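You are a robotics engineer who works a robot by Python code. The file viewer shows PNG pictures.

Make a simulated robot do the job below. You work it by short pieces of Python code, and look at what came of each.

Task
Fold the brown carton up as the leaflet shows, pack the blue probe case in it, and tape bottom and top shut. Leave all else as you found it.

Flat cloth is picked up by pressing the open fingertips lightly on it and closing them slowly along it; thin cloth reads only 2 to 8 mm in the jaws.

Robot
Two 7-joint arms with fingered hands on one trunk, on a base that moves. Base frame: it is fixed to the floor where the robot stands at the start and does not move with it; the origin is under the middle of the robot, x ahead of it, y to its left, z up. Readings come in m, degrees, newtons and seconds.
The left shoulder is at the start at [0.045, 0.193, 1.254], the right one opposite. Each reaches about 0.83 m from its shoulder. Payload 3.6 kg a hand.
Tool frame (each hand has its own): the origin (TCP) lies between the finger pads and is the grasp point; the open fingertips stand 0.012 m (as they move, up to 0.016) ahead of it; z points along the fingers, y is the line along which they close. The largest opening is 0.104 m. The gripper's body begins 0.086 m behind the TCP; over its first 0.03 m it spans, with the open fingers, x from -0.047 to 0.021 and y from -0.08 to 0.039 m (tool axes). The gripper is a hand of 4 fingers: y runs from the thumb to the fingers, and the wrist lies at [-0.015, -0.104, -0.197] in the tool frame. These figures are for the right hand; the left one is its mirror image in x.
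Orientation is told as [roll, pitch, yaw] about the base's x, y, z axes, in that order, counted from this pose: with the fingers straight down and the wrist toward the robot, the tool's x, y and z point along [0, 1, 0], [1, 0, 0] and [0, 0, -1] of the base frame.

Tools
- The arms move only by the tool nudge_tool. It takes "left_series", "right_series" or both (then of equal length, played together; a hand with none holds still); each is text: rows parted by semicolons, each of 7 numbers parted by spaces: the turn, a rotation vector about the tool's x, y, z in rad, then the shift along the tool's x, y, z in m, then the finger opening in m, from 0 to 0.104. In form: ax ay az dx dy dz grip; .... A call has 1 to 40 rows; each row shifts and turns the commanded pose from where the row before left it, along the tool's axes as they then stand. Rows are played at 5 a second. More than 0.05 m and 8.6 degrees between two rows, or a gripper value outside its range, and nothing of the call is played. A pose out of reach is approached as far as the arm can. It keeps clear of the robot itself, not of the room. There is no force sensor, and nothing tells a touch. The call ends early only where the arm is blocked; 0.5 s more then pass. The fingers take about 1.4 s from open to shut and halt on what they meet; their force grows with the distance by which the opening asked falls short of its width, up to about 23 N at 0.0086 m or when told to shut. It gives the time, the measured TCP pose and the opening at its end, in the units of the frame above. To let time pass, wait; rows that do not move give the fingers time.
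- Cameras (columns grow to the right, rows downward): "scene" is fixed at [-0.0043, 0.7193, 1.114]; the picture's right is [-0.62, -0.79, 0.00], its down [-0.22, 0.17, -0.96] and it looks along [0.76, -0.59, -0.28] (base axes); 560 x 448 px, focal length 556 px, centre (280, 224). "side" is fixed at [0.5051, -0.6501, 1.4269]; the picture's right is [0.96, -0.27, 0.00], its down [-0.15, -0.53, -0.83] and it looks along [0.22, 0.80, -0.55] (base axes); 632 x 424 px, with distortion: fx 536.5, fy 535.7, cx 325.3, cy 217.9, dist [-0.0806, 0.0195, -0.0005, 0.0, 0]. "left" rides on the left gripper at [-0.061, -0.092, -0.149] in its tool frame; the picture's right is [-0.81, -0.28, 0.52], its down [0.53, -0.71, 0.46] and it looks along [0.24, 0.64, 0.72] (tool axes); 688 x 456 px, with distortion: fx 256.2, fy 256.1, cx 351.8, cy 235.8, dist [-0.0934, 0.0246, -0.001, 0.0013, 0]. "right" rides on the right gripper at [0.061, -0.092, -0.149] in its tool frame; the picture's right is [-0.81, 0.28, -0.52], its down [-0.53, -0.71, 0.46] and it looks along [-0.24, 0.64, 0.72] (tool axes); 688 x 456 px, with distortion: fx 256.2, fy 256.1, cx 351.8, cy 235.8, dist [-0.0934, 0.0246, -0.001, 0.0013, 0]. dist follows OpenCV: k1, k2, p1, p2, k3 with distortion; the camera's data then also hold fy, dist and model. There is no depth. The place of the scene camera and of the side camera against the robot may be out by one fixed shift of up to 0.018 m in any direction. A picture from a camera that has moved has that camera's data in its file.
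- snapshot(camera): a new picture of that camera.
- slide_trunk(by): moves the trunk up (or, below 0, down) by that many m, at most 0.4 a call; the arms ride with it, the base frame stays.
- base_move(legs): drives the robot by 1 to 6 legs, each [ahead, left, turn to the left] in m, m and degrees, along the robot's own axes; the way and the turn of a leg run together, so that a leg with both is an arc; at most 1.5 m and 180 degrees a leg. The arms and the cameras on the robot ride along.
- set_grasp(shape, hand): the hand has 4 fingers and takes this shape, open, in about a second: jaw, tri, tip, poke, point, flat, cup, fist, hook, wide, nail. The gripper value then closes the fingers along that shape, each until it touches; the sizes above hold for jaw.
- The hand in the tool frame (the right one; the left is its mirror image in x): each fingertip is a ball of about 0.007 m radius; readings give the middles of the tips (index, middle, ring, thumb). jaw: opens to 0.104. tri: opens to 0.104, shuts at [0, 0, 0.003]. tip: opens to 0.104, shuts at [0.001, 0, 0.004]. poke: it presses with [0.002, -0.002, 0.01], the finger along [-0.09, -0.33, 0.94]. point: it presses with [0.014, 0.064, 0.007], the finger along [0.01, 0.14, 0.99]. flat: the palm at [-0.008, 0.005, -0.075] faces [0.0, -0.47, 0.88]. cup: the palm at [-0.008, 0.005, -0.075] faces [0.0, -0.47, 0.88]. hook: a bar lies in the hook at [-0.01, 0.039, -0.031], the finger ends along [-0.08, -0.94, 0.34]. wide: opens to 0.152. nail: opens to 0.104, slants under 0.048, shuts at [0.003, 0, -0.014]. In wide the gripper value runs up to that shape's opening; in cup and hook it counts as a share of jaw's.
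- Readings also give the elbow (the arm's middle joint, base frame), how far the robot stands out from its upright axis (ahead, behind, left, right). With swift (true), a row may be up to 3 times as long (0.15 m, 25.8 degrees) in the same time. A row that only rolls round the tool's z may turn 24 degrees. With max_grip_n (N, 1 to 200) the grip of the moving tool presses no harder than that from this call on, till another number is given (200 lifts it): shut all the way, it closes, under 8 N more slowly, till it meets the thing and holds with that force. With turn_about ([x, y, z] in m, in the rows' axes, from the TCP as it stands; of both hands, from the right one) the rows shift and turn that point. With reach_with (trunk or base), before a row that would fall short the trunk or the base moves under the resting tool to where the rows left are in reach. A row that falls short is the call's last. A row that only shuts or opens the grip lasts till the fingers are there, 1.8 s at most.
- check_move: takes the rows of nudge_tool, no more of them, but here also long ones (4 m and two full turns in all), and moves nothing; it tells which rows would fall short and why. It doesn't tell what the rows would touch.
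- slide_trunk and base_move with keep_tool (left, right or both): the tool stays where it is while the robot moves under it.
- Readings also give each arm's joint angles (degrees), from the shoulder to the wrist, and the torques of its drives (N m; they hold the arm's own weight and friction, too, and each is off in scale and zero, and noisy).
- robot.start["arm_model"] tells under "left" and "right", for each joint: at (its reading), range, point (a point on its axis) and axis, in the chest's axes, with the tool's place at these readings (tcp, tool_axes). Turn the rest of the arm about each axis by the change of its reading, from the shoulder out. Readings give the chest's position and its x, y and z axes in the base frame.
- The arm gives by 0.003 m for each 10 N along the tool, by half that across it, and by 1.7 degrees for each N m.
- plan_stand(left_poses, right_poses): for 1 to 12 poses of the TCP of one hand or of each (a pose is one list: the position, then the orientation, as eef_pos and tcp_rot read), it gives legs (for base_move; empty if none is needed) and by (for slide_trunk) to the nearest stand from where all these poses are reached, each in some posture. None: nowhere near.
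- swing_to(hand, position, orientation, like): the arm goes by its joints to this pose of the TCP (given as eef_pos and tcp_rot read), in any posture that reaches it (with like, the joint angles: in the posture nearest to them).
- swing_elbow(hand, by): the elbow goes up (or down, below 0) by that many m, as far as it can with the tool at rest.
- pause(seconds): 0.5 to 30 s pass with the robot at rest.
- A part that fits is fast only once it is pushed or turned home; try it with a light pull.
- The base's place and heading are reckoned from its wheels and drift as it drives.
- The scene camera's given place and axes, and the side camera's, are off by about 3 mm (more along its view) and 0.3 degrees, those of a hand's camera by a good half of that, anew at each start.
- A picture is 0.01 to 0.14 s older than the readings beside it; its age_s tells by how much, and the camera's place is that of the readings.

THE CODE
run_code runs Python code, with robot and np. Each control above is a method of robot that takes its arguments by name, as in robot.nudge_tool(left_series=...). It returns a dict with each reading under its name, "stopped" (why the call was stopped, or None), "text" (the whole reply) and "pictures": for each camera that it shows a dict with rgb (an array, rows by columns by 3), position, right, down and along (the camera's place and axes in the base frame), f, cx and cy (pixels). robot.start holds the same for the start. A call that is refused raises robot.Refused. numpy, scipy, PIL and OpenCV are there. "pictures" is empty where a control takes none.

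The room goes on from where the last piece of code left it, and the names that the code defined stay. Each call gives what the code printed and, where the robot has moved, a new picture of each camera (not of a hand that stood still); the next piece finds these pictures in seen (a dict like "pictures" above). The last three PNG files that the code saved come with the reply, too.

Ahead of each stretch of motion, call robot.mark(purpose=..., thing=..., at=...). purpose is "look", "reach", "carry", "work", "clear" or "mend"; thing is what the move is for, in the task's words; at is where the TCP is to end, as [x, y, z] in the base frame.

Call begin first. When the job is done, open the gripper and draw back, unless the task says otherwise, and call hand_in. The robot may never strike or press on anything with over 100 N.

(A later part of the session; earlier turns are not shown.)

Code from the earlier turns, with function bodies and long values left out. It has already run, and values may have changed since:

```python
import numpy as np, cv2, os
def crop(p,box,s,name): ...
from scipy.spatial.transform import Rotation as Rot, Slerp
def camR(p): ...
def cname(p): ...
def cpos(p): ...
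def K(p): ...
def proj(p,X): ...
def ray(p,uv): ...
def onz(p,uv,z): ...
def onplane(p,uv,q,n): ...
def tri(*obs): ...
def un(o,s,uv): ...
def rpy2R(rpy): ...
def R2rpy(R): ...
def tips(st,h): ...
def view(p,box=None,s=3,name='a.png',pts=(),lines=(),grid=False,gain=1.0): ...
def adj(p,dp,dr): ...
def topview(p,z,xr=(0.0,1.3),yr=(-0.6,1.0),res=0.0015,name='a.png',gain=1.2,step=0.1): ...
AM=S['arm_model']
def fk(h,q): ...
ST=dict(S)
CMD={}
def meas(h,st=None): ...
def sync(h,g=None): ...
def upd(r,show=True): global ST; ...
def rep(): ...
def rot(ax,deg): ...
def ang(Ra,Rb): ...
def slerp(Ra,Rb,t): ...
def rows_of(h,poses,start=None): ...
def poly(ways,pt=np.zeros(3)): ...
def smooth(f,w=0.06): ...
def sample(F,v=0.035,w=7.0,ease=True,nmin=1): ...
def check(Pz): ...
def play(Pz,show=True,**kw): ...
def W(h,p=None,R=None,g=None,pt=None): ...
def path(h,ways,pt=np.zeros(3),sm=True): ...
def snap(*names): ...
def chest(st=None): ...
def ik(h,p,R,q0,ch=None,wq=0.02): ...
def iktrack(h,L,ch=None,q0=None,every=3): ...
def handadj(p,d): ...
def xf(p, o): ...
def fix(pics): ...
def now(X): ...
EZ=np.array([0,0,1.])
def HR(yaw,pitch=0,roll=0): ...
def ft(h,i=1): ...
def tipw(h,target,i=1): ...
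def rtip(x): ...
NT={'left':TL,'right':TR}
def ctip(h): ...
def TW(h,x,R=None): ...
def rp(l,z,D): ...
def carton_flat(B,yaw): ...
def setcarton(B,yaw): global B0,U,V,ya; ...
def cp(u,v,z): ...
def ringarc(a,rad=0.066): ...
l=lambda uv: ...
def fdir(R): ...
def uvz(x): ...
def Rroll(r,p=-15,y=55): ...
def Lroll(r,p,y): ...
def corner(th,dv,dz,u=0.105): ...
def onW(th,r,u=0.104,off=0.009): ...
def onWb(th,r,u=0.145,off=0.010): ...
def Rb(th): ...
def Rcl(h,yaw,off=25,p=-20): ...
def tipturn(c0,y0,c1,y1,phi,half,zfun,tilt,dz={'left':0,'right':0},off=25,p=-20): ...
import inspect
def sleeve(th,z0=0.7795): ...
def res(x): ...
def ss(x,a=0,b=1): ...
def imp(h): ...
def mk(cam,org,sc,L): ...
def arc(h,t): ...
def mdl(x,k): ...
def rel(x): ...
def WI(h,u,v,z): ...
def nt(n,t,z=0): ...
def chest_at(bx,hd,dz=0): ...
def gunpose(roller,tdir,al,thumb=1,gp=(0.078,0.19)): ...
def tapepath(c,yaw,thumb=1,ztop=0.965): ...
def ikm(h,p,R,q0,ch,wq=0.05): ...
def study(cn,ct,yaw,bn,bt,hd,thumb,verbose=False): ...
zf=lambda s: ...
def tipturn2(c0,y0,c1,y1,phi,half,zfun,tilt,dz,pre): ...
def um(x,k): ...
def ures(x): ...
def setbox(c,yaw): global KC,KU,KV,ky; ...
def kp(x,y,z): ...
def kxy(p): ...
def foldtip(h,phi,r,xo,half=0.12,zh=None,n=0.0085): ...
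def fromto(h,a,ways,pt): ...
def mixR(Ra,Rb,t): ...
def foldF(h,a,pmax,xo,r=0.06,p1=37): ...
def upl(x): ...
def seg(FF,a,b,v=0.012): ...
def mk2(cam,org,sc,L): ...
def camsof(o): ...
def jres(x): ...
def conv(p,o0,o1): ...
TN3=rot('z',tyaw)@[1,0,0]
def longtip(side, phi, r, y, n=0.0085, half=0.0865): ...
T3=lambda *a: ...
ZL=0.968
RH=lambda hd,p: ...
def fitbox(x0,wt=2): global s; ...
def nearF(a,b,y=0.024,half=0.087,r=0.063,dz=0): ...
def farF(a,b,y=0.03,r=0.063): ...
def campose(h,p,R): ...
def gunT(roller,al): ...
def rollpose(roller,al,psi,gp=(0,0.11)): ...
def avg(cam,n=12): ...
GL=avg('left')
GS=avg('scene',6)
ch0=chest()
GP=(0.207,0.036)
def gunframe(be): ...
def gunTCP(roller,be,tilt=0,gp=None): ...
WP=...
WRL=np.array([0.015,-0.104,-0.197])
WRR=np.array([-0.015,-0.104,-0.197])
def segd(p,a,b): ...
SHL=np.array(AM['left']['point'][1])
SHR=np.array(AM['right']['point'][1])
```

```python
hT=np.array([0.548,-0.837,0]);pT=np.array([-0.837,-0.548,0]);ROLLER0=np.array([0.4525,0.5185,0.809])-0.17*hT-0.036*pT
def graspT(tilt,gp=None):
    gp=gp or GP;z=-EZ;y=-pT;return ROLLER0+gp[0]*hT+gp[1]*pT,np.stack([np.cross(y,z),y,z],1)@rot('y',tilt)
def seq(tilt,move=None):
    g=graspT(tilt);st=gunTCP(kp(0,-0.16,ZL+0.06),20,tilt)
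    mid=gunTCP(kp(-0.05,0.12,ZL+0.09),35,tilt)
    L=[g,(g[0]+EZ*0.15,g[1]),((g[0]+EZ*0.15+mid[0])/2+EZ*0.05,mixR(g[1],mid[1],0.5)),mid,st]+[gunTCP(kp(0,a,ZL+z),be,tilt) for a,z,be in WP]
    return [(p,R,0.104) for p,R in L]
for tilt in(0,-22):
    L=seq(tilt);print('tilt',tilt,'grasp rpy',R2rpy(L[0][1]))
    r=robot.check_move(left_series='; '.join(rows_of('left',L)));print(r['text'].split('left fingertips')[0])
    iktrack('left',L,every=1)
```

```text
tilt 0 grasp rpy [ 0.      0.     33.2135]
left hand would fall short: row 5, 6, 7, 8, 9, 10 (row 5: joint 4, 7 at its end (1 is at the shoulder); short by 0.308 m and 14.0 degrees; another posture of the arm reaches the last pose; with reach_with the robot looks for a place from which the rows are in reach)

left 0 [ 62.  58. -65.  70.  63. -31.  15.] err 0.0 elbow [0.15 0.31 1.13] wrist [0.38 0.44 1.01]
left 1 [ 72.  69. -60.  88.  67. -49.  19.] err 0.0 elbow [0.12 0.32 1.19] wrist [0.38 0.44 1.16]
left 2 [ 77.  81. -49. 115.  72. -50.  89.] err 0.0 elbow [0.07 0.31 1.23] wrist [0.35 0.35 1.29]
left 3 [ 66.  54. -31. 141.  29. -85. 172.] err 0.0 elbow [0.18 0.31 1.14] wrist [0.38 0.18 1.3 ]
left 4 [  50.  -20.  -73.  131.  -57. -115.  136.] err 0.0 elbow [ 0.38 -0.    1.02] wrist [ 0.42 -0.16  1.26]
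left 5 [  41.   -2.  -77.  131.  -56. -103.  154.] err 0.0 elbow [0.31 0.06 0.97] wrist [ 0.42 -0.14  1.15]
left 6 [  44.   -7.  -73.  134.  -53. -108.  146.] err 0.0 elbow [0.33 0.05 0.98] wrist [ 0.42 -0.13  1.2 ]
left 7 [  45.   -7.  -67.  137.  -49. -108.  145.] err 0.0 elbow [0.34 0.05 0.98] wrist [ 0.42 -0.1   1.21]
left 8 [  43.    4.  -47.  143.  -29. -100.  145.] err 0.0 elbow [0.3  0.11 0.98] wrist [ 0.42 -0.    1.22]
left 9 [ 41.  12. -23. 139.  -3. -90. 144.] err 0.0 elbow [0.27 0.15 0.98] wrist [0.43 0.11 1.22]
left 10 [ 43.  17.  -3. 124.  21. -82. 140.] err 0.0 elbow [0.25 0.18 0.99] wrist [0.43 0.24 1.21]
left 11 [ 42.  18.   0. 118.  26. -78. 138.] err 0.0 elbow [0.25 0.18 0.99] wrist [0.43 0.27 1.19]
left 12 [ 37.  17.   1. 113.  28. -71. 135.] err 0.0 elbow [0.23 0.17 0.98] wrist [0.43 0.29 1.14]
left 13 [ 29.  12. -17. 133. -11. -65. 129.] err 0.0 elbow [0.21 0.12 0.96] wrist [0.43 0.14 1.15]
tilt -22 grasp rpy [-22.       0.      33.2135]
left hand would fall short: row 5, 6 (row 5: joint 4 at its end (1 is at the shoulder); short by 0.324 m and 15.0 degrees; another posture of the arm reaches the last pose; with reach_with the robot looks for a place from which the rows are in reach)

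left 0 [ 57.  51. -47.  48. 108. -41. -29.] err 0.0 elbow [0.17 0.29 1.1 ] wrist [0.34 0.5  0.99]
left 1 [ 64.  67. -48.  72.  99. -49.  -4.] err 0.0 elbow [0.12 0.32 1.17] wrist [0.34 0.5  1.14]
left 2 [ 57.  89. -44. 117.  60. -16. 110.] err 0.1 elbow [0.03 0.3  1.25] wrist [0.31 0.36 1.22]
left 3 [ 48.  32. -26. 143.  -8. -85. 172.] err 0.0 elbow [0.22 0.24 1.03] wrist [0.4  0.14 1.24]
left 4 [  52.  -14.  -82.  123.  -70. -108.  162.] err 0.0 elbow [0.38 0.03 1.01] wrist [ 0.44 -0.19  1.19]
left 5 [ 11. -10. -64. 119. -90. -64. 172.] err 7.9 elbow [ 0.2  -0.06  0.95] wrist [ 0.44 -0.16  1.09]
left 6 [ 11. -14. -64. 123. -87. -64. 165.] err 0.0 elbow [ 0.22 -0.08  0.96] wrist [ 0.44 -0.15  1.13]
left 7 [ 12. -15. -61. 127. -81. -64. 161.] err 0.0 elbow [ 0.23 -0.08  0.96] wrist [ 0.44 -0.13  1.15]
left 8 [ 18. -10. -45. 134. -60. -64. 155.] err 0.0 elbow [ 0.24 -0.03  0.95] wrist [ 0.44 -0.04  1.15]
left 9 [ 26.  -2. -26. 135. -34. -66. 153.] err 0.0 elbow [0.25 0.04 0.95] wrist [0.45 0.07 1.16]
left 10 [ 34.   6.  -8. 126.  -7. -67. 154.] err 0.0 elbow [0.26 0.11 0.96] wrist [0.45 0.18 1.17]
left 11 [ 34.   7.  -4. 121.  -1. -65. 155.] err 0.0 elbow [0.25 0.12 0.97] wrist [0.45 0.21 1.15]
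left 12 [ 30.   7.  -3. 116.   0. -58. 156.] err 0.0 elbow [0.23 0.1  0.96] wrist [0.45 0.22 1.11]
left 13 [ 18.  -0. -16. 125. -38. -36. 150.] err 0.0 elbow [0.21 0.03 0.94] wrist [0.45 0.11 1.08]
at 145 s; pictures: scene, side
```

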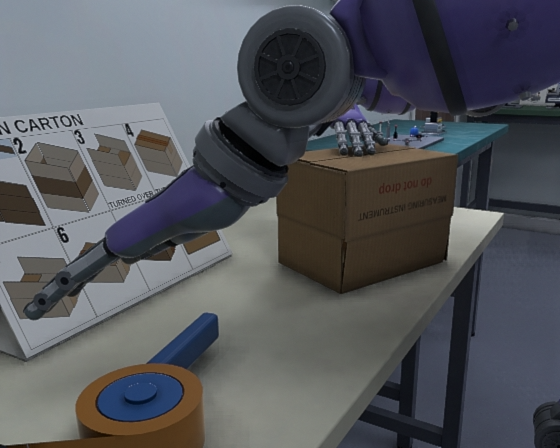

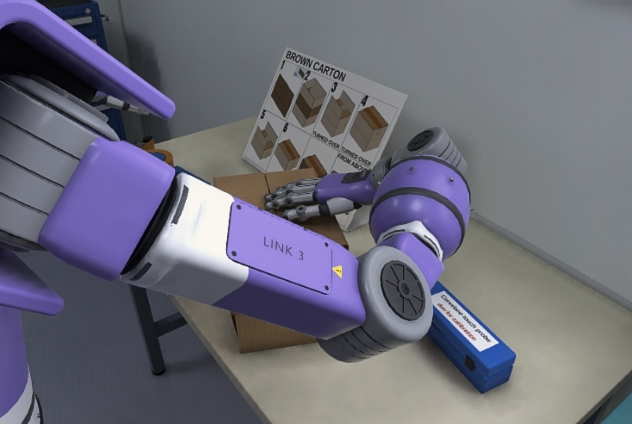

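```python
def gunTCP(roller,be,tilt=0,gp=None):
    gp=gp or GP;h,p,hub=gunframe(be);z=-hub;y=p;R=np.stack([np.cross(y,z),y,z],1)@rot('y',tilt)
    return roller+gp[0]*h+gp[1]*p,R
def graspT(tilt,gp=None):
    gp=gp or GP;z=-EZ;y=pT;return ROLLER0+gp[0]*hT+gp[1]*pT,np.stack([np.cross(y,z),y,z],1)@rot('y',tilt)
pl=lambda p,R:[float(x) for x in p]+[float(x) for x in R2rpy(R)]
for tilt in(-15,0,15):
    g=graspT(tilt);w=g[0]+g[1]@WRL;print(tilt,'wrist',np.round(w,3),'dist',np.linalg.norm(w-(ch0[0]+ch0[1]@SHL)))
    r=robot.plan_stand(left_poses=[pl(*g),pl(g[0]+EZ*0.08,g[1])],right_poses=[pl(*CMD['right'][:2])]);print(r['text'][:300])
    r=robot.check_move(left_series='; '.join(rows_of('left',[(g[0]+EZ*0.1,g[1],0.104),(g[0],g[1],0.104)])));print(r['text'].split('left fingertips')[0])
L=[(*gunTCP(kp(0,a,ZL+z),be,0),0.104) for a,z,be in WP]
iktrack('left',L,q0=[40,45,-40,125,-20,-12,-8],every=1)
```

```text
-15 wrist [0.596 0.49  0.995] dist 0.6761205353559255
legs: [[0.15, 0.0, 0.0]]
by: -0.1
left hand would fall short: row 1, 2 (row 1: the arm is stretched; short by 0.02 m and 25.0 degrees; the last pose is in reach with the trunk moved by -0.15 m; with reach_with the robot looks for a place from which the rows are in reach)

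0 wrist [0.568 0.532 1.006] dist 0.6861645052947255
legs: [[0.15, 0.075, 0.0]]
by: -0.1
left hand would fall short: row 1, 2 (row 1: the arm is stretched; short by 0.029 m and 35.0 degrees; the last pose is in reach with the trunk moved by -0.2 m; with reach_with the robot looks for a place from which the rows are in reach)

15 wrist [0.54  0.575 1.003] dist 0.7049606746767692
legs: [[0.15, 0.075, 0.0]]
by: -0.1
left hand would fall short: row 1, 2 (row 1: the arm is stretched; short by 0.042 m and 51.0 degrees; no clear posture reaches the last pose from here; it does with the base 0.1 m ahead and 0.0 to the left and the trunk moved by -0.15; with reach_with the robot looks for a place from which the rows are in reach)

left 0 [ 54.  39. -66. 134. -16.  -9. -11.] err 0.0 elbow [0.21 0.26 1.05] wrist [0.43 0.07 1.11]
left 1 [ 60.  40. -65. 137. -10. -13.  -7.] err 0.0 elbow [0.23 0.27 1.07] wrist [0.43 0.08 1.15]
left 2 [ 59.  43. -61. 136.  -8.  -9.  -5.] err 0.0 elbow [0.21 0.28 1.08] wrist [0.43 0.1  1.15]
left 3 [ 53.  51. -49. 126.  -1.  11.  -1.] err 0.0 elbow [0.16 0.29 1.09] wrist [0.43 0.19 1.14]
left 4 [ 52.  55. -43. 109.   6.  32.   4.] err 0.0 elbow [0.15 0.29 1.1 ] wrist [0.43 0.29 1.11]
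left 5 [ 56.  51. -44.  82.   9.  52.  15.] err 0.0 elbow [0.17 0.3  1.1 ] wrist [0.44 0.4  1.07]
left 6 [ 57.  48. -44.  72.  10.  58.  17.] err 0.0 elbow [0.18 0.29 1.09] wrist [0.44 0.42 1.04]
left 7 [ 56.  42. -46.  61.  10.  67.  16.] err 0.0 elbow [0.21 0.28 1.07] wrist [0.44 0.42 0.98]
left 8 [ 57.  56. -47.  99.  -9.  42.   3.] err 0.0 elbow [0.15 0.3  1.12] wrist [0.44 0.34 1.11]
at 145 s; pictures: scene, side
```

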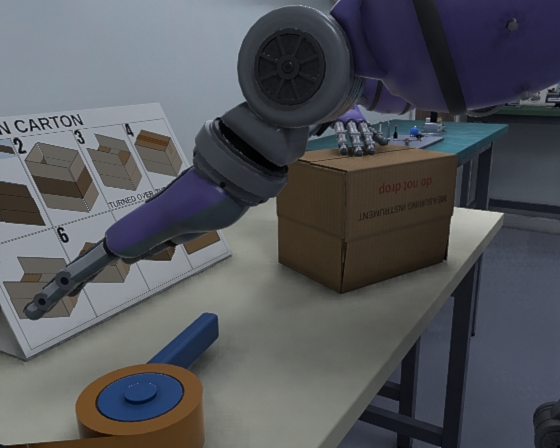

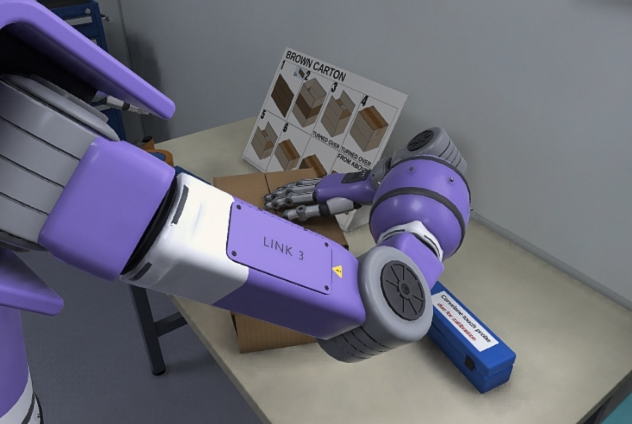

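```python
RC=np.array([0.397,0.557,0.809])
def rotgun(pr,a,sh=np.zeros(3)): M=rot('z',a);return RC+M@(pr[0]-RC)+sh,M@pr[1]
TH=np.array([0.0,-0.0505,0.002])
th0=np.array([0.4525,0.5185,0.806])+0.105*hT-0.028*pT
R0=HR(162)@rot('y',-22);print(th0,R2rpy(R0),'wrist',th0-R0@TH+R0@WRL)
g1=rotgun(graspT(0),-55);print(g1[0],R2rpy(g1[1]))
th1=RC+rot('z',-55)@(np.array([0.4525,0.5185,0.806])+0.105*hT-0.0175*pT-RC)
A=[W('left',(0.40,0.49,0.93),HR(95)@rot('y',-8),0.085),W('left',th0+EZ*0.06,R0,0.085,pt=TH),W('left',th0,R0,0.085,pt=TH)]
A+=[W('left',RC+rot('z',-27)@(th0+0.0105*pT-RC),HR(160)@rot('y',-11),0.085,pt=TH),W('left',th1,HR(158),0.085,pt=TH),(g1[0],g1[1],0.085),(g1[0]+EZ*0.12,g1[1],0.085)]
mid=gunTCP(kp(-0.10,0.0,ZL+0.09),30)
A+=[((g1[0]+EZ*0.2+mid[0])/2,mixR(g1[1],mid[1],0.5),0.085),(*mid,0.085),(*gunTCP(kp(-0.03,-0.16,ZL+0.06),20),0.085)]+[(*gunTCP(kp(0,a,ZL+z),be,0),0.085) for a,z,be in WP]
r=robot.check_move(left_series='; '.join(rows_of('left',A)));print(r['text'].split('left fingertips')[0])
L=sample({'left':path('left',A,sm=False)},v=0.045,w=8)['left'];print(len(L))
iktrack('left',L,every=3)
```

```text
56 0.46 1.08]
left 23 [  95.   21. -115.   21.   90. -106. -172.] err 16.7 elbow [0.37 0.26 1.17] wrist [0.57 0.44 1.08]
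left 24 [  97.   23. -118.   30.   90. -103. -172.] err 12.6 elbow [0.36 0.27 1.18] wrist [0.58 0.42 1.07]
left 25 [  99.   25. -122.   40.   90.  -99. -172.] err 11.5 elbow [0.35 0.28 1.19] wrist [0.58 0.41 1.06]
left 26 [ 102.   27. -127.   49.   90.  -94. -172.] err 12.8 elbow [0.35 0.28 1.21] wrist [0.58 0.39 1.06]
left 27 [ 106.   27. -133.   57.   90.  -89. -172.] err 15.8 elbow [0.35 0.29 1.22] wrist [0.57 0.37 1.05]
left 28 [ 109.   26. -141.   64.   90.  -82. -172.] err 19.4 elbow [0.35 0.29 1.24] wrist [0.56 0.35 1.05]
left 29 [ 113.   25. -147.   70.   89.  -76. -172.] err 22.9 elbow [0.35 0.29 1.25] wrist [0.55 0.33 1.04]
left 30 [ 110.   25. -147.   71.   84.  -72. -172.] err 25.3 elbow [0.35 0.29 1.24] wrist [0.54 0.32 1.02]
left 31 [ 104.   23. -147.   64.   84.  -69. -172.] err 27.1 elbow [0.36 0.28 1.21] wrist [0.54 0.32 0.98]
left 32 [ 101.   21. -144.   57.   90.  -74. -172.] err 27.2 elbow [0.37 0.27 1.19] wrist [0.56 0.33 0.98]
left 33 [  97.   20. -136.   49.   90.  -81. -172.] err 27.5 elbow [0.37 0.26 1.17] wrist [0.58 0.34 0.99]
left 34 [  93.   19. -129.   40.   90.  -87. -172.] err 28.7 elbow [0.37 0.25 1.16] wrist [0.59 0.34 0.99]
left 35 [  90.   16. -123.   31.   90.  -92. -172.] err 31.9 elbow [0.38 0.24 1.14] wrist [0.6  0.35 0.99]
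left 36 [  88.   14. -118.   22.   90.  -96. -172.] err 37.7 elbow [0.39 0.22 1.13] wrist [0.6  0.36 0.99]
left 37 [  86.   11. -114.   13.   90.  -99. -172.] err 46.2 elbow [0.4  0.21 1.12] wrist [0.6  0.37 1.  ]
left 38 [  86.   11. -111.   11.   92. -101. -168.] err 56.3 elbow [0.4  0.21 1.12] wrist [0.6  0.38 1.  ]
left 39 [  86.   12. -108.   11.   93. -103. -161.] err 65.3 elbow [0.39 0.21 1.13] wrist [0.59 0.39 1.01]
left 40 [  86.   13. -104.   11.   95. -104. -155.] err 73.0 elbow [0.39 0.22 1.13] wrist [0.59 0.4  1.01]
left 41 [  86.   14. -100.   11.   96. -105. -149.] err 79.2 elbow [0.39 0.22 1.13] wrist [0.58 0.41 1.01]
left 42 [  85.   15.  -96.   11.   97. -106. -142.] err 83.8 elbow [0.38 0.23 1.13] wrist [0.57 0.42 1.02]
left 43 [  85.   16.  -92.   11.   99. -106. -135.] err 86.6 elbow [0.38 0.23 1.13] wrist [0.56 0.43 1.02]
left 44 [  85.   18.  -88.   11.  100. -105. -128.] err 87.6 elbow [0.37 0.24 1.13] wrist [0.55 0.44 1.02]
left 45 [  84.   19.  -83.   11.  101. -105. -122.] err 86.6 elbow [0.37 0.24 1.13] wrist [0.54 0.45 1.02]
left 46 [  83.   21.  -79.   11.  102. -103. -115.] err 83.8 elbow [0.36 0.25 1.13] wrist [0.53 0.45 1.01]
left 47 [  82.   22.  -75.   11.  103. -102. -109.] err 79.1 elbow [0.35 0.25 1.13] wrist [0.51 0.46 1.01]
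left 48 [  81.   23.  -72.   11.  105. -100. -103.] err 72.5 elbow [0.35 0.26 1.13] wrist [0.5  0.47 1.01]
left 49 [ 80.  24. -68.  11. 106. -98. -97.] err 64.3 elbow [0.34 0.26 1.12] wrist [0.49 0.48 1.  ]
left 50 [ 79.  25. -65.  11. 107. -95. -91.] err 54.4 elbow [0.33 0.26 1.12] wrist [0.48 0.48 1.  ]
left 51 [ 78.  26. -62.  11. 108. -92. -86.] err 40.3 elbow [0.33 0.26 1.12] wrist [0.46 0.49 0.99]
left 52 [ 76.  29. -61.  11. 108. -93. -93.] err 6.6 elbow [0.31 0.27 1.11] wrist [0.43 0.5  0.98]
left 54 [ 69.  41. -61.  33. 109. -92. -96.] err 0.0 elbow [0.25 0.29 1.11] wrist [0.4  0.5  0.98]
left 56 [  77.   30.  -66.   11.  103. -102. -118.] err 9.7 elbow [0.31 0.27 1.12] wrist [0.43 0.5  0.99]
left 57 [  78.   29.  -68.   11.  101. -104. -125.] err 16.8 elbow [0.31 0.27 1.12] wrist [0.44 0.5  0.99]
left 58 [  78.   28.  -70.   11.   98. -106. -131.] err 22.4 elbow [0.32 0.27 1.12] wrist [0.45 0.49 0.99]
left 59 [  79.   27.  -71.   11.   96. -107. -138.] err 26.5 elbow [0.33 0.27 1.12] wrist [0.46 0.49 0.99]
left 60 [  79.   26.  -72.   11.   92. -108. -145.] err 29.1 elbow [0.33 0.26 1.12] wrist [0.47 0.48 1.  ]
left 61 [  80.   25.  -74.   11.   89. -109. -152.] err 30.2 elbow [0.34 0.26 1.12] wrist [0.48 0.48 1.  ]
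left 62 [  80.   24.  -75.   11.   86. -109. -159.] err 29.8 elbow [0.34 0.26 1.12] wrist [0.49 0.47 1.  ]
left 63 [  81.   23.  -78.   11.   83. -109. -167.] err 28.0 elbow [0.34 0.25 1.12] wrist [0.5  0.47 1.  ]
left 64 [  82.   24.  -88.   14.   89. -108. -172.] err 24.9 elbow [0.34 0.26 1.12] wrist [0.5  0.46 1.  ]
left 65 [  82.   28.  -92.   25.   90. -107. -172.] err 24.3 elbow [0.32 0.27 1.13] wrist [0.51 0.45 1.  ]
left 66 [  84.   33.  -96.   36.   90. -105. -172.] err 27.8 elbow [0.31 0.28 1.13] wrist [0.51 0.44 1.  ]
left 67 [  86.   36. -101.   46.   90. -102. -172.] err 34.7 elbow [0.29 0.29 1.15] wrist [0.51 0.42 1.  ]
left 68 [  89.   39. -108.   56.   90.  -98. -172.] err 43.9 elbow [0.28 0.3  1.16] wrist [0.51 0.4  1.  ]
left 69 [  94.   41. -116.   64.   90.  -93. -172.] err 54.2 elbow [0.28 0.31 1.18] wrist [0.5  0.38 1.01]
left 70 [  99.   41. -127.   72.   90.  -86. -172.] err 64.5 elbow [0.28 0.32 1.2 ] wrist [0.49 0.36 1.01]
left 71 [ 106.   39. -139.   78.   90.  -78. -172.] err 73.6 elbow [0.29 0.32 1.22] wrist [0.48 0.34 1.  ]
left 72 [ 110.   38. -147.   84.   86.  -71. -172.] err 80.6 elbow [0.29 0.32 1.24] wrist [0.46 0.33 1.  ]
left 73 [ 110.   40. -147.   89.   76.  -70. -172.] err 89.4 elbow [0.28 0.32 1.23] wrist [0.44 0.31 1.  ]
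left 74 [ 115.   42. -147.   93.   77.  -73. -172.] err 91.3 elbow [0.27 0.32 1.26] wrist [0.45 0.31 1.03]
left 75 [ 121.   44. -147.   99.   79.  -78. -172.] err 95.5 elbow [0.26 0.33 1.28] wrist [0.45 0.31 1.07]
left 76 [ 127.   45. -147.  103.   81.  -83. -172.] err 100.6 elbow [0.25 0.33 1.3 ] wrist [0.45 0.3  1.1 ]
left 77 [ 131.   48. -144.  104.   90.  -85. -172.] err 108.7 elbow [0.23 0.33 1.32] wrist [0.46 0.31 1.14]
left 78 [ 110.   58. -105.  101.   90. -107. -172.] err 108.3 elbow [0.2  0.34 1.25] wrist [0.48 0.32 1.18]
left 79 [  99.   59.  -84.   97.   94. -115. -172.] err 98.1 elbow [0.19 0.33 1.23] wrist [0.48 0.35 1.21]
left 80 [  99.   60.  -80.   94.  102. -115. -172.] err 85.3 elbow [0.18 0.34 1.23] wrist [0.47 0.37 1.24]
left 81 [  98.   61.  -77.   91.  109. -115. -172.] err 70.4 elbow [0.18 0.34 1.23] wrist [0.46 0.39 1.25]
left 82 [  98.   61.  -74.   87.  116. -115. -172.] err 53.5 elbow [0.18 0.34 1.23] wrist [0.45 0.41 1.26]
left 83 [  98.   61.  -72.   83.  122. -115. -172.] err 34.7 elbow [0.18 0.34 1.23] wrist [0.45 0.43 1.27]
left 84 [  99.   61.  -72.   79.  129. -115. -172.] err 14.1 elbow [0.18 0.34 1.23] wrist [0.44 0.45 1.27]
left 87 [  95.   68.  -68.   86.  149. -100. -162.] err 0.0 elbow [0.14 0.33 1.23] wrist [0.4  0.45 1.27]
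left 90 [  80.   77.  -58.  104.  164.  -74. -158.] err 0.0 elbow [0.09 0.32 1.22] wrist [0.37 0.39 1.25]
left 93 [  32.   71.  -10.  125.  164.  -44. -149.] err 0.0 elbow [0.06 0.29 1.16] wrist [0.34 0.31 1.23]
left 96 [  43.   65.  -28.  144.  154.   -7. -144.] err 2.3 elbow [0.09 0.3  1.13] wrist [0.35 0.19 1.21]
left 97 [  61.   61.  -49.  144.  133.    1. -127.] err 15.1 elbow [0.14 0.31 1.14] wrist [0.38 0.16 1.21]
left 98 [  91.   57.  -83.  144.  125.   17. -121.] err 22.2 elbow [0.2  0.33 1.2 ] wrist [0.4  0.12 1.21]
left 99 [ 112.   44. -106.  144.  130.   36. -123.] err 22.4 elbow [0.27 0.32 1.26] wrist [0.41 0.08 1.21]
left 100 [ 114.   37. -114.  144.  130.   45. -127.] err 7.5 elbow [0.31 0.31 1.27] wrist [0.41 0.05 1.19]
left 102 [ 103.   37. -118.  134.  110.   43. -118.] err 0.0 elbow [0.3  0.31 1.22] wrist [0.43 0.07 1.11]
left 105 [ 111.   53. -118.  130.   89.   38.  -81.] err 0.0 elbow [0.22 0.33 1.25] wrist [0.43 0.17 1.14]
left 108 [ 116.   58. -127.  109.   65.   54.  -41.] err 0.0 elbow [0.19 0.34 1.26] wrist [0.43 0.29 1.11]
left 111 [ 108.   53. -128.   79.   64.   75.  -15.] err 0.0 elbow [0.22 0.33 1.24] wrist [0.44 0.4  1.06]
left 114 [ 101.   49. -128.   72.   63.   80.  -19.] err 0.0 elbow [0.24 0.33 1.21] wrist [0.44 0.4  1.01]
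left 117 [ 116.   56. -131.   95.   52.   59.  -38.] err 0.0 elbow [0.2  0.34 1.26] wrist [0.44 0.35 1.09]
left 118 [ 118.   57. -131.   99.   51.   55.  -41.] err 0.0 elbow [0.19 0.34 1.27] wrist [0.44 0.34 1.11]
at 145 s; pictures: scene, side
```

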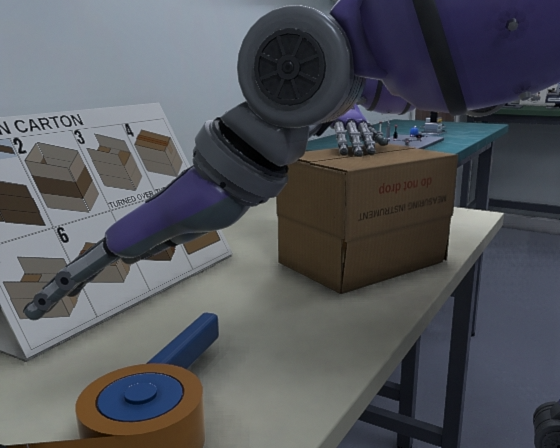

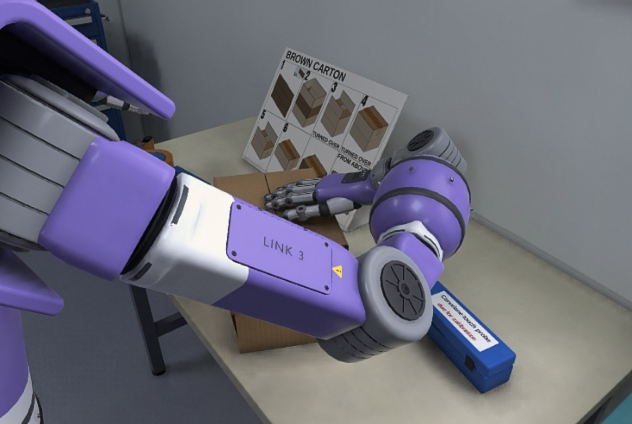

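```python
def iksols(h,p,R,ch=None,seeds=None,show=True):
    out=[]
    for q0 in seeds or [[60,55,-60,80,a,b,c] for a,b,c in((90,-60,0),(90,-60,120),(90,-60,-120),(-90,60,0),(-90,60,120),(-90,60,-120),(0,60,0),(0,-60,0))]:
        q,e,pts=ikm(h,p,R,np.array(q0,float),ch or chest(),wq=0.03)
        if e<2 and not any(np.abs(q-o[0])[4:].max()<45 for o in out): out.append((q,pts))
    if show: print('  wrist',np.round(p+R@(WRL if h=='left' else WRR),3),'|',' '.join(str(np.round(q).astype(int).tolist()) for q,_ in out))
    return out
for i,(p,R,g) in enumerate(A[:11]):
    print(i,np.round(p,3),np.round(R2rpy(R)));iksols('left',p,R)
```

```text
0 [0.4  0.49 0.93] [ 8. -2. 95.]
  wrist [0.532 0.566 1.093] | 
1 [0.485 0.461 0.868] [0. 0. 0.]
  wrist [0.557 0.345 1.045] | [71, 33, -60, 65, 24, -107, 157] [90, 36, -98, 65, -127, 96, -9] [55, 3, 6, 65, -44, -101, 120]
2 [0.485 0.461 0.808] [0. 0. 0.]
  wrist [0.557 0.345 0.985] | [65, 26, -54, 52, 15, -99, 155] [82, 30, -94, 52, -132, 90, -12]
3 [0.498 0.365 0.808] [ 10.  -3. 160.]
  wrist [0.49  0.523 0.965] | 
4 [0.414 0.354 0.808] [  0.   0. 158.]
  wrist [0.39  0.488 0.985] | [62, 45, -51, 45, 105, -87, -83] [65, 47, -61, 45, -67, 84, 96]
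5 [0.384 0.455 0.809] [-21.   7.  -5.]
  wrist [0.475 0.403 1.006] | [73, 46, -77, 64, 51, -98, 145] [79, 46, -88, 64, -122, 94, -33] [50, 7, 19, 64, -41, -103, 98]
6 [0.384 0.455 0.929] [-21.   7.  -5.]
  wrist [0.475 0.403 1.126] | [103, 55, -106, 80, 72, -102, 151] [106, 54, -110, 80, -106, 100, -28] [62, -6, 37, 80, -68, -105, 73]
7 [0.455 0.294 1.132] [-75.   8.  44.]
  wrist [0.425 0.46  1.279] | [90, 61, -56, 79, 135, -115, -163] [141, 58, -136, 79, 160, -100, 172] [109, 64, -86, 79, -36, 108, 8]
8 [0.526 0.133 1.255] [-118.   46.   78.]
  wrist [0.333 0.237 1.216] | [29, 25, 11, 139, 106, -53, -95] [26, 58, -3, 139, -37, 22, 52] [60, 83, -48, 139, 41, 24, -23]
9 [ 0.59  -0.064  1.235] [-116.   36.   80.]
  wrist [0.396 0.045 1.213] | 
10 [ 0.621 -0.038  1.13 ] [-116.   36.   80.]
  wrist [0.427 0.071 1.108] | [46, 36, -58, 134, 28, -9, -57] [54, 39, -66, 134, 163, 9, 170] [30, 23, -40, 134, 66, -26, -104] [23, 15, -33, 134, -111, 35, 68] [74, 42, -88, 134, -63, -21, 43] [53, 39, -66, 134, -15, -9, -11]
at 145 s; pictures: none, as the robot has not moved
```

```python
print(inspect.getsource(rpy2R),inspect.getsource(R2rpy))
R0=np.array([[0,1,0],[1,0,0],[0,0,-1]],float)
rep()
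RA=HR(162)@rot('y',-22)
A=[W('left',(0.40,0.49,0.93),HR(95)@rot('y',-8),0.085),W('left',th0+EZ*0.06,RA,0.085,pt=TH),W('left',th0,RA,0.085,pt=TH)]
A+=[W('left',RC+rot('z',-27)@(th0+0.0105*pT-RC),HR(160)@rot('y',-11),0.085,pt=TH),W('left',th1,HR(158),0.085,pt=TH),(g1[0],g1[1],0.085),(g1[0]+EZ*0.12,g1[1],0.085)]
mid=gunTCP(kp(-0.04,0.03,ZL+0.05),32)
A+=[((g1[0]+EZ*0.2+mid[0])/2,mixR(g1[1],mid[1],0.5),0.085),(*mid,0.085),(*gunTCP(kp(0.0,-0.16,ZL+0.04),25),0.085),(*gunTCP(kp(0.0,-0.133,ZL-0.045),25),0.085)]
for i,(p,R,g) in enumerate(A):
    print(i,np.round(p,3),np.round(R2rpy(R)),end='');iksols('left',p,R)
```

```text
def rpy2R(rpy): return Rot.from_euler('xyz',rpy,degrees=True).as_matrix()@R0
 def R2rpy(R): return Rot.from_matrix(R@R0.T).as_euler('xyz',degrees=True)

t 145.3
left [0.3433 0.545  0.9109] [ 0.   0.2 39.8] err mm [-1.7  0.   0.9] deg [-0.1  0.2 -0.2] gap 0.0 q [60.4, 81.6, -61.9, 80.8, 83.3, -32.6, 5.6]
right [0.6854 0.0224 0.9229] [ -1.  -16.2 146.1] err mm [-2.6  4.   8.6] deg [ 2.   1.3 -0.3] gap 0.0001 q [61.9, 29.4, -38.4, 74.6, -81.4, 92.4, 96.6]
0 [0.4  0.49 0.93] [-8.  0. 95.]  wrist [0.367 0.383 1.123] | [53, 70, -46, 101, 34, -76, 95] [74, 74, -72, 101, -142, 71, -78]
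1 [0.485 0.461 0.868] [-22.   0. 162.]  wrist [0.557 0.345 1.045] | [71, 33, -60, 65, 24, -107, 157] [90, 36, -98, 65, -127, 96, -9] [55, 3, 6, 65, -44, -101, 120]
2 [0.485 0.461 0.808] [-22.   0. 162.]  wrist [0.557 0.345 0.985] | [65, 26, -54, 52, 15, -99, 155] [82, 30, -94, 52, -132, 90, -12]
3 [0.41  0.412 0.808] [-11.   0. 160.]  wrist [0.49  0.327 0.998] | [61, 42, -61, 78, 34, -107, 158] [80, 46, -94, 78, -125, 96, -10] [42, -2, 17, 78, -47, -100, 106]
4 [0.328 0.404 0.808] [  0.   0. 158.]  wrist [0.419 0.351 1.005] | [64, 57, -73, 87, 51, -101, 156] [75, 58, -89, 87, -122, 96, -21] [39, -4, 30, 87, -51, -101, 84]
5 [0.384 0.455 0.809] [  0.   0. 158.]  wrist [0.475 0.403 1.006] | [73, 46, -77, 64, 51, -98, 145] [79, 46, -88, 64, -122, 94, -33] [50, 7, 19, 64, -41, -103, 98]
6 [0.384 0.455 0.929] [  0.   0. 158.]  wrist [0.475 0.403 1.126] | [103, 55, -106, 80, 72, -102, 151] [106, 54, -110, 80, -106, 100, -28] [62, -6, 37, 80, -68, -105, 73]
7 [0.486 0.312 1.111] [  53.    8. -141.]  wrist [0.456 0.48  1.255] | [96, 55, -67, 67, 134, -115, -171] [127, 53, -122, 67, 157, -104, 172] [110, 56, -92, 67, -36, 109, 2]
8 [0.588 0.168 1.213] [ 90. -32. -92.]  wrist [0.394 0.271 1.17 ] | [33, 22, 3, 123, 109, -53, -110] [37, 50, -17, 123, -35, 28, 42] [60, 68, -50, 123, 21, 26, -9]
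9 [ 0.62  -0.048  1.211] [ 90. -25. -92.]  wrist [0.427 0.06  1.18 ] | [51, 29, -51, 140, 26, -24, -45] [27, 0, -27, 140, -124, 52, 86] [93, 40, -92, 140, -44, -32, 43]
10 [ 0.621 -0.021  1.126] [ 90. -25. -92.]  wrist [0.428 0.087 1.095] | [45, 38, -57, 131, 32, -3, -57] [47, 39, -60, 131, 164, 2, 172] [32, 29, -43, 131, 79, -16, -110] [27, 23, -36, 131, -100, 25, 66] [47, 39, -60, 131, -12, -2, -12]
at 145 s; pictures: none, as the robot has not moved
```

```python
import inspect
S=snap()
rep()
view(S['scene'],None,2,'a.png');view(S['side'],None,2,'b.png');view(S['left'],None,2,'c.png')
for k in ['th0','th1','RA','TH','g1','GP','ROLLER0','RC','hT','pT','ZL']:
    print(k, globals().get(k))
print('A',[(np.round(a[0],3),np.round(Rot.from_matrix(a[1]).as_euler('xyz',degrees=True)),a[2]) for a in A])
print('WP',WP)
```

```text
t 145.3
left [0.3433 0.545  0.9109] [ 0.   0.2 39.8] err mm [-1.7  0.   0.9] deg [-0.1  0.2 -0.2] gap 0.0 q [60.4, 81.6, -61.9, 80.8, 83.3, -32.6, 5.6]
right [0.6854 0.0224 0.9229] [ -1.  -16.2 146.1] err mm [-2.6  4.   8.6] deg [ 2.   1.3 -0.3] gap 0.0001 q [61.9, 29.4, -38.4, 74.6, -81.4, 92.4, 96.6]
th0 [0.5335 0.446  0.806 ]
th1 [0.3746 0.3854 0.806 ]
RA [[-0.2865 -0.9511  0.1158]
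 [-0.8818  0.309   0.3563]
 [-0.3746  0.     -0.9272]]
TH [ 0.     -0.0505  0.002 ]
g1 (array([0.3836, 0.4551, 0.809 ]), array([[-0.3713, -0.929 ,  0.    ],
       [-0.929 ,  0.3713,  0.    ],
       [ 0.    ,  0.    , -1.    ]]))
GP (0.207, 0.036)
ROLLER0 [0.3895 0.6805 0.809 ]
RC [0.397 0.557 0.809]
hT [ 0.548 -0.837  0.   ]
pT [-0.837 -0.548  0.   ]
ZL 0.968
A [(array([0.4 , 0.49, 0.93]), array([-180.,    8., -175.]), 0.085), (array([0.485, 0.461, 0.868]), array([-180.,   22., -108.]), 0.085), (array([0.485, 0.461, 0.808]), array([-180.,   22., -108.]), 0.085), (array([0.41 , 0.412, 0.808]), array([-180.,   11., -110.]), 0.085), (array([0.328, 0.404, 0.808]), array([-180.,    0., -112.]), 0.085), (array([0.384, 0.455, 0.809]), array([-180.,    0., -112.]), 0.085), (array([0.384, 0.455, 0.929]), array([-180.,    0., -112.]), 0.085), (array([0.486, 0.312, 1.111]), array([-166.,  -52.,  -62.]), 0.085), (array([0.588, 0.168, 1.213]), array([ 90., -58.,  88.]), 0.085), (array([ 0.62 , -0.048,  1.211]), array([ 90., -65.,  88.]), 0.085), (array([ 0.621, -0.021,  1.126]), array([ 90., -65.,  88.]), 0.085)]
WP [(-0.133, -0.045, 20), (-0.133, 0, 22), (-0.12, 0.013, 25), (-0.04, 0.013, 30), (0.04, 0.013, 38), (0.12, 0.013, 50), (0.133, 0, 55), (0.133, -0.045, 58), (0.14, -0.045, 20)]
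at 145 s; pictures: a.png, b.png, c.png
```

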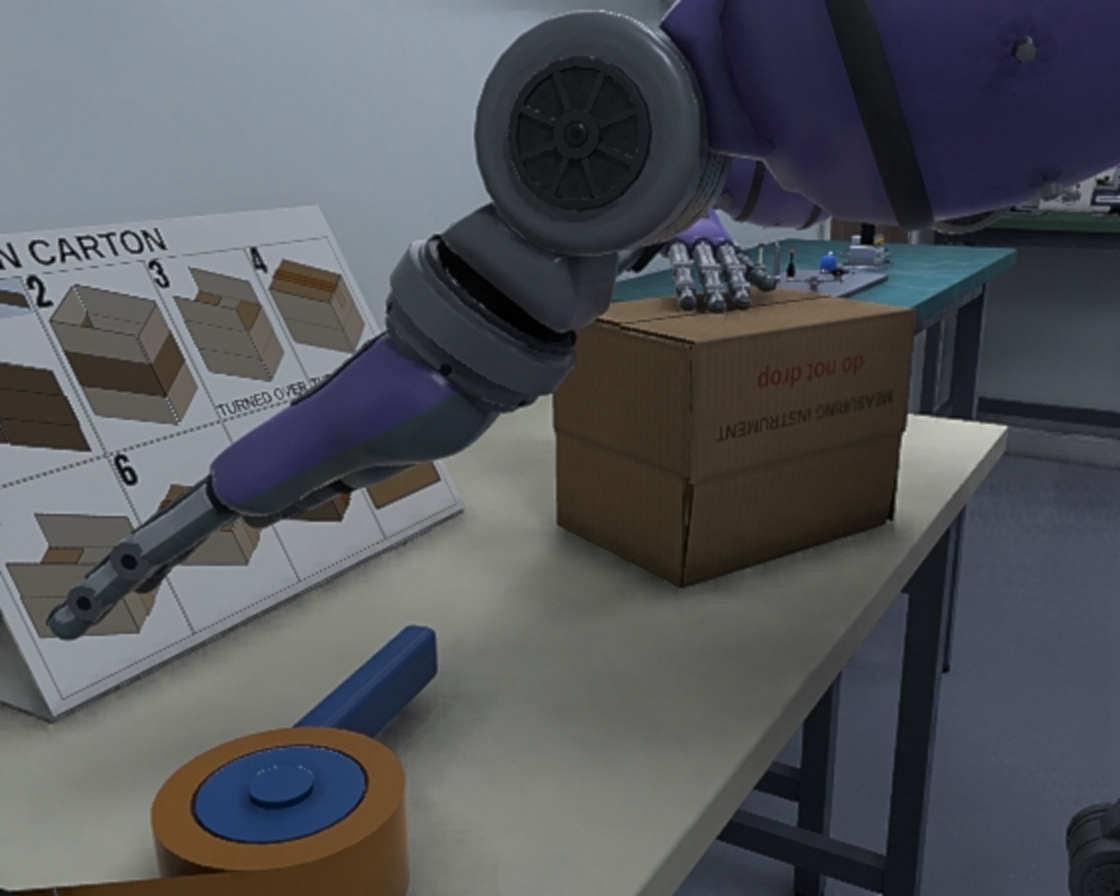

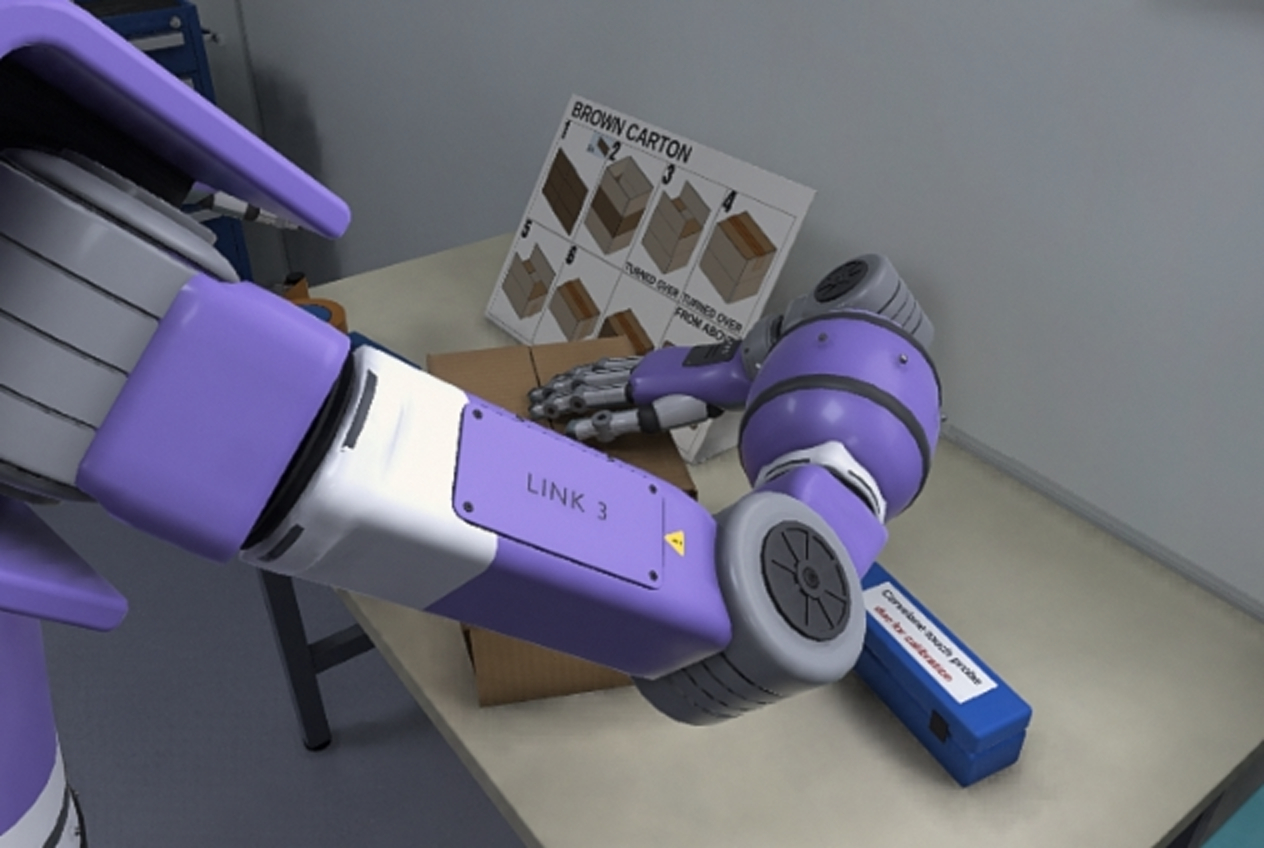

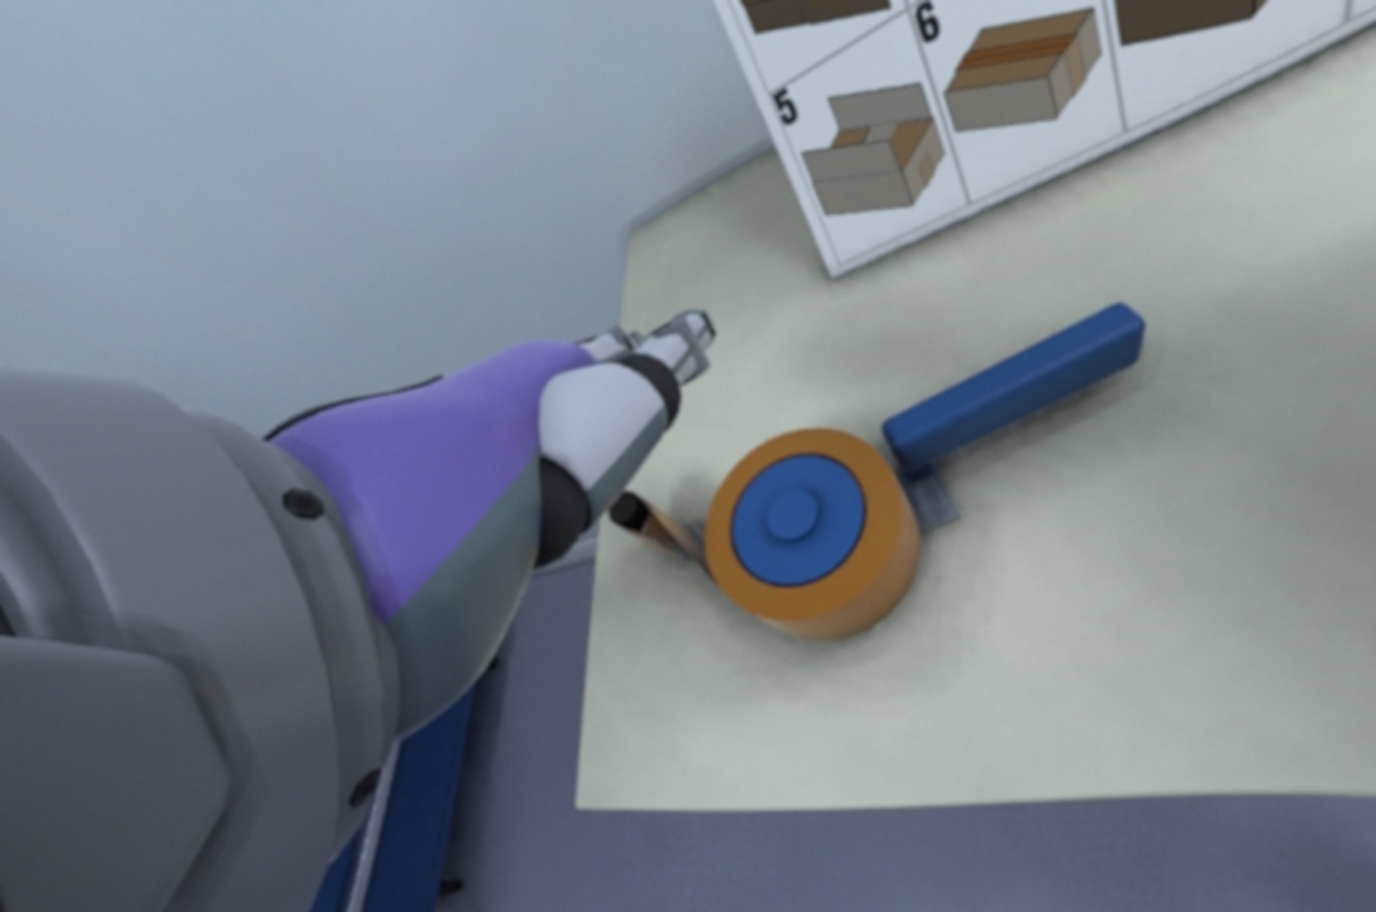

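```python
print([k for k in robot.start.keys()])
robot.mark(purpose='reach',thing='tape gun',at=[0.52,0.42,0.785])
r=robot.set_grasp(shape='hook',hand='left');upd(r)
print(r['text'][:1500])
S=snap()
view(S['scene'],None,2,'a.png');view(S['left'],None,2,'c.png')
```

```text
['stopped', 'text', 't', 'left_eef_pos', 'left_tcp_rot', 'left_finger_gap', 'left_shape', 'left_fingertips', 'left_joint angles', 'left_joint torques', 'left_elbow', 'right_eef_pos', 'right_tcp_rot', 'right_finger_gap', 'right_shape', 'right_fingertips', 'right_joint angles', 'right_joint torques', 'right_elbow', 'trunk travel left (down, up)', 'robot x, y, heading', 'stands out', 'chest position', 'chest axes', 'pictures', 'arm_model']
t 146.2
left [0.3425 0.545  0.9101] [ 0.1  0.2 39.7] err mm [-2.5  0.   0.1] deg [-0.1  0.2 -0.3] gap 0.0401 q [60.3, 81.7, -61.9, 81.0, 83.0, -32.5, 5.8]
right [0.6855 0.0223 0.9224] [ -0.8 -16.3 146. ] err mm [-2.5  3.9  8.1] deg [ 1.9  1.5 -0.3] gap 0.0959 q [61.8, 29.4, -38.4, 74.5, -81.4, 92.4, 96.6]
t: 146.2
left_eef_pos: [0.3425, 0.545, 0.9101]
left_tcp_rot: [0.1, 0.2, 39.7]
left_finger_gap: 0.0401
left_shape: hook
left_fingertips: [[-0.0082, 0.0348, -0.0148], [0.01, 0.0372, -0.0089], [0.0271, 0.0329, -0.0156], [-0.0493, 0.049, -0.042]]
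left_joint angles: [60.3, 81.7, -61.9, 81.0, 83.0, -32.5, 5.8]
left_joint torques: [8.17, 11.62, 7.78, 0.25, 0.02, 0.74, 0.12]
left_elbow: [0.057, 0.3074, 1.2127]
right_eef_pos: [0.6855, 0.0223, 0.9224]
right_tcp_rot: [-0.8, -16.3, 146.0]
right_finger_gap: 0.0959
right_shape: flat
right_fingertips: [[0.0121, 0.0962, -0.0251], [-0.0109, 0.1057, -0.0196], [-0.0322, 0.0969, -0.0248], [0.0401, 0.056, -0.0473]]
right_joint angles: [61.8, 29.4, -38.4, 74.5, -81.4, 92.4, 96.6]
right_joint torques: [9.48, 4.74, -0.19, 1.59, -3.46, 0.6, -0.01]
right_elbow: [0.651, -0.2866, 1.0644]
trunk travel left (down, up): [-0.479, 0.057]
robot x, y, heading: [0.2537, -0.1575, 34.8]
stands out: [0.579, 0.26, 0.596, 0.407]
chest position: [0.2757, -0.1463, 1.262]
chest axes: [[0.7789, 0.5383, -0.3218], [-0.5686, 0.8226, -0.0002], [0.2646, 0.1831, 0.9468]]
at 146 s; pictures: scene, right, left, side, a.png, c.png
```

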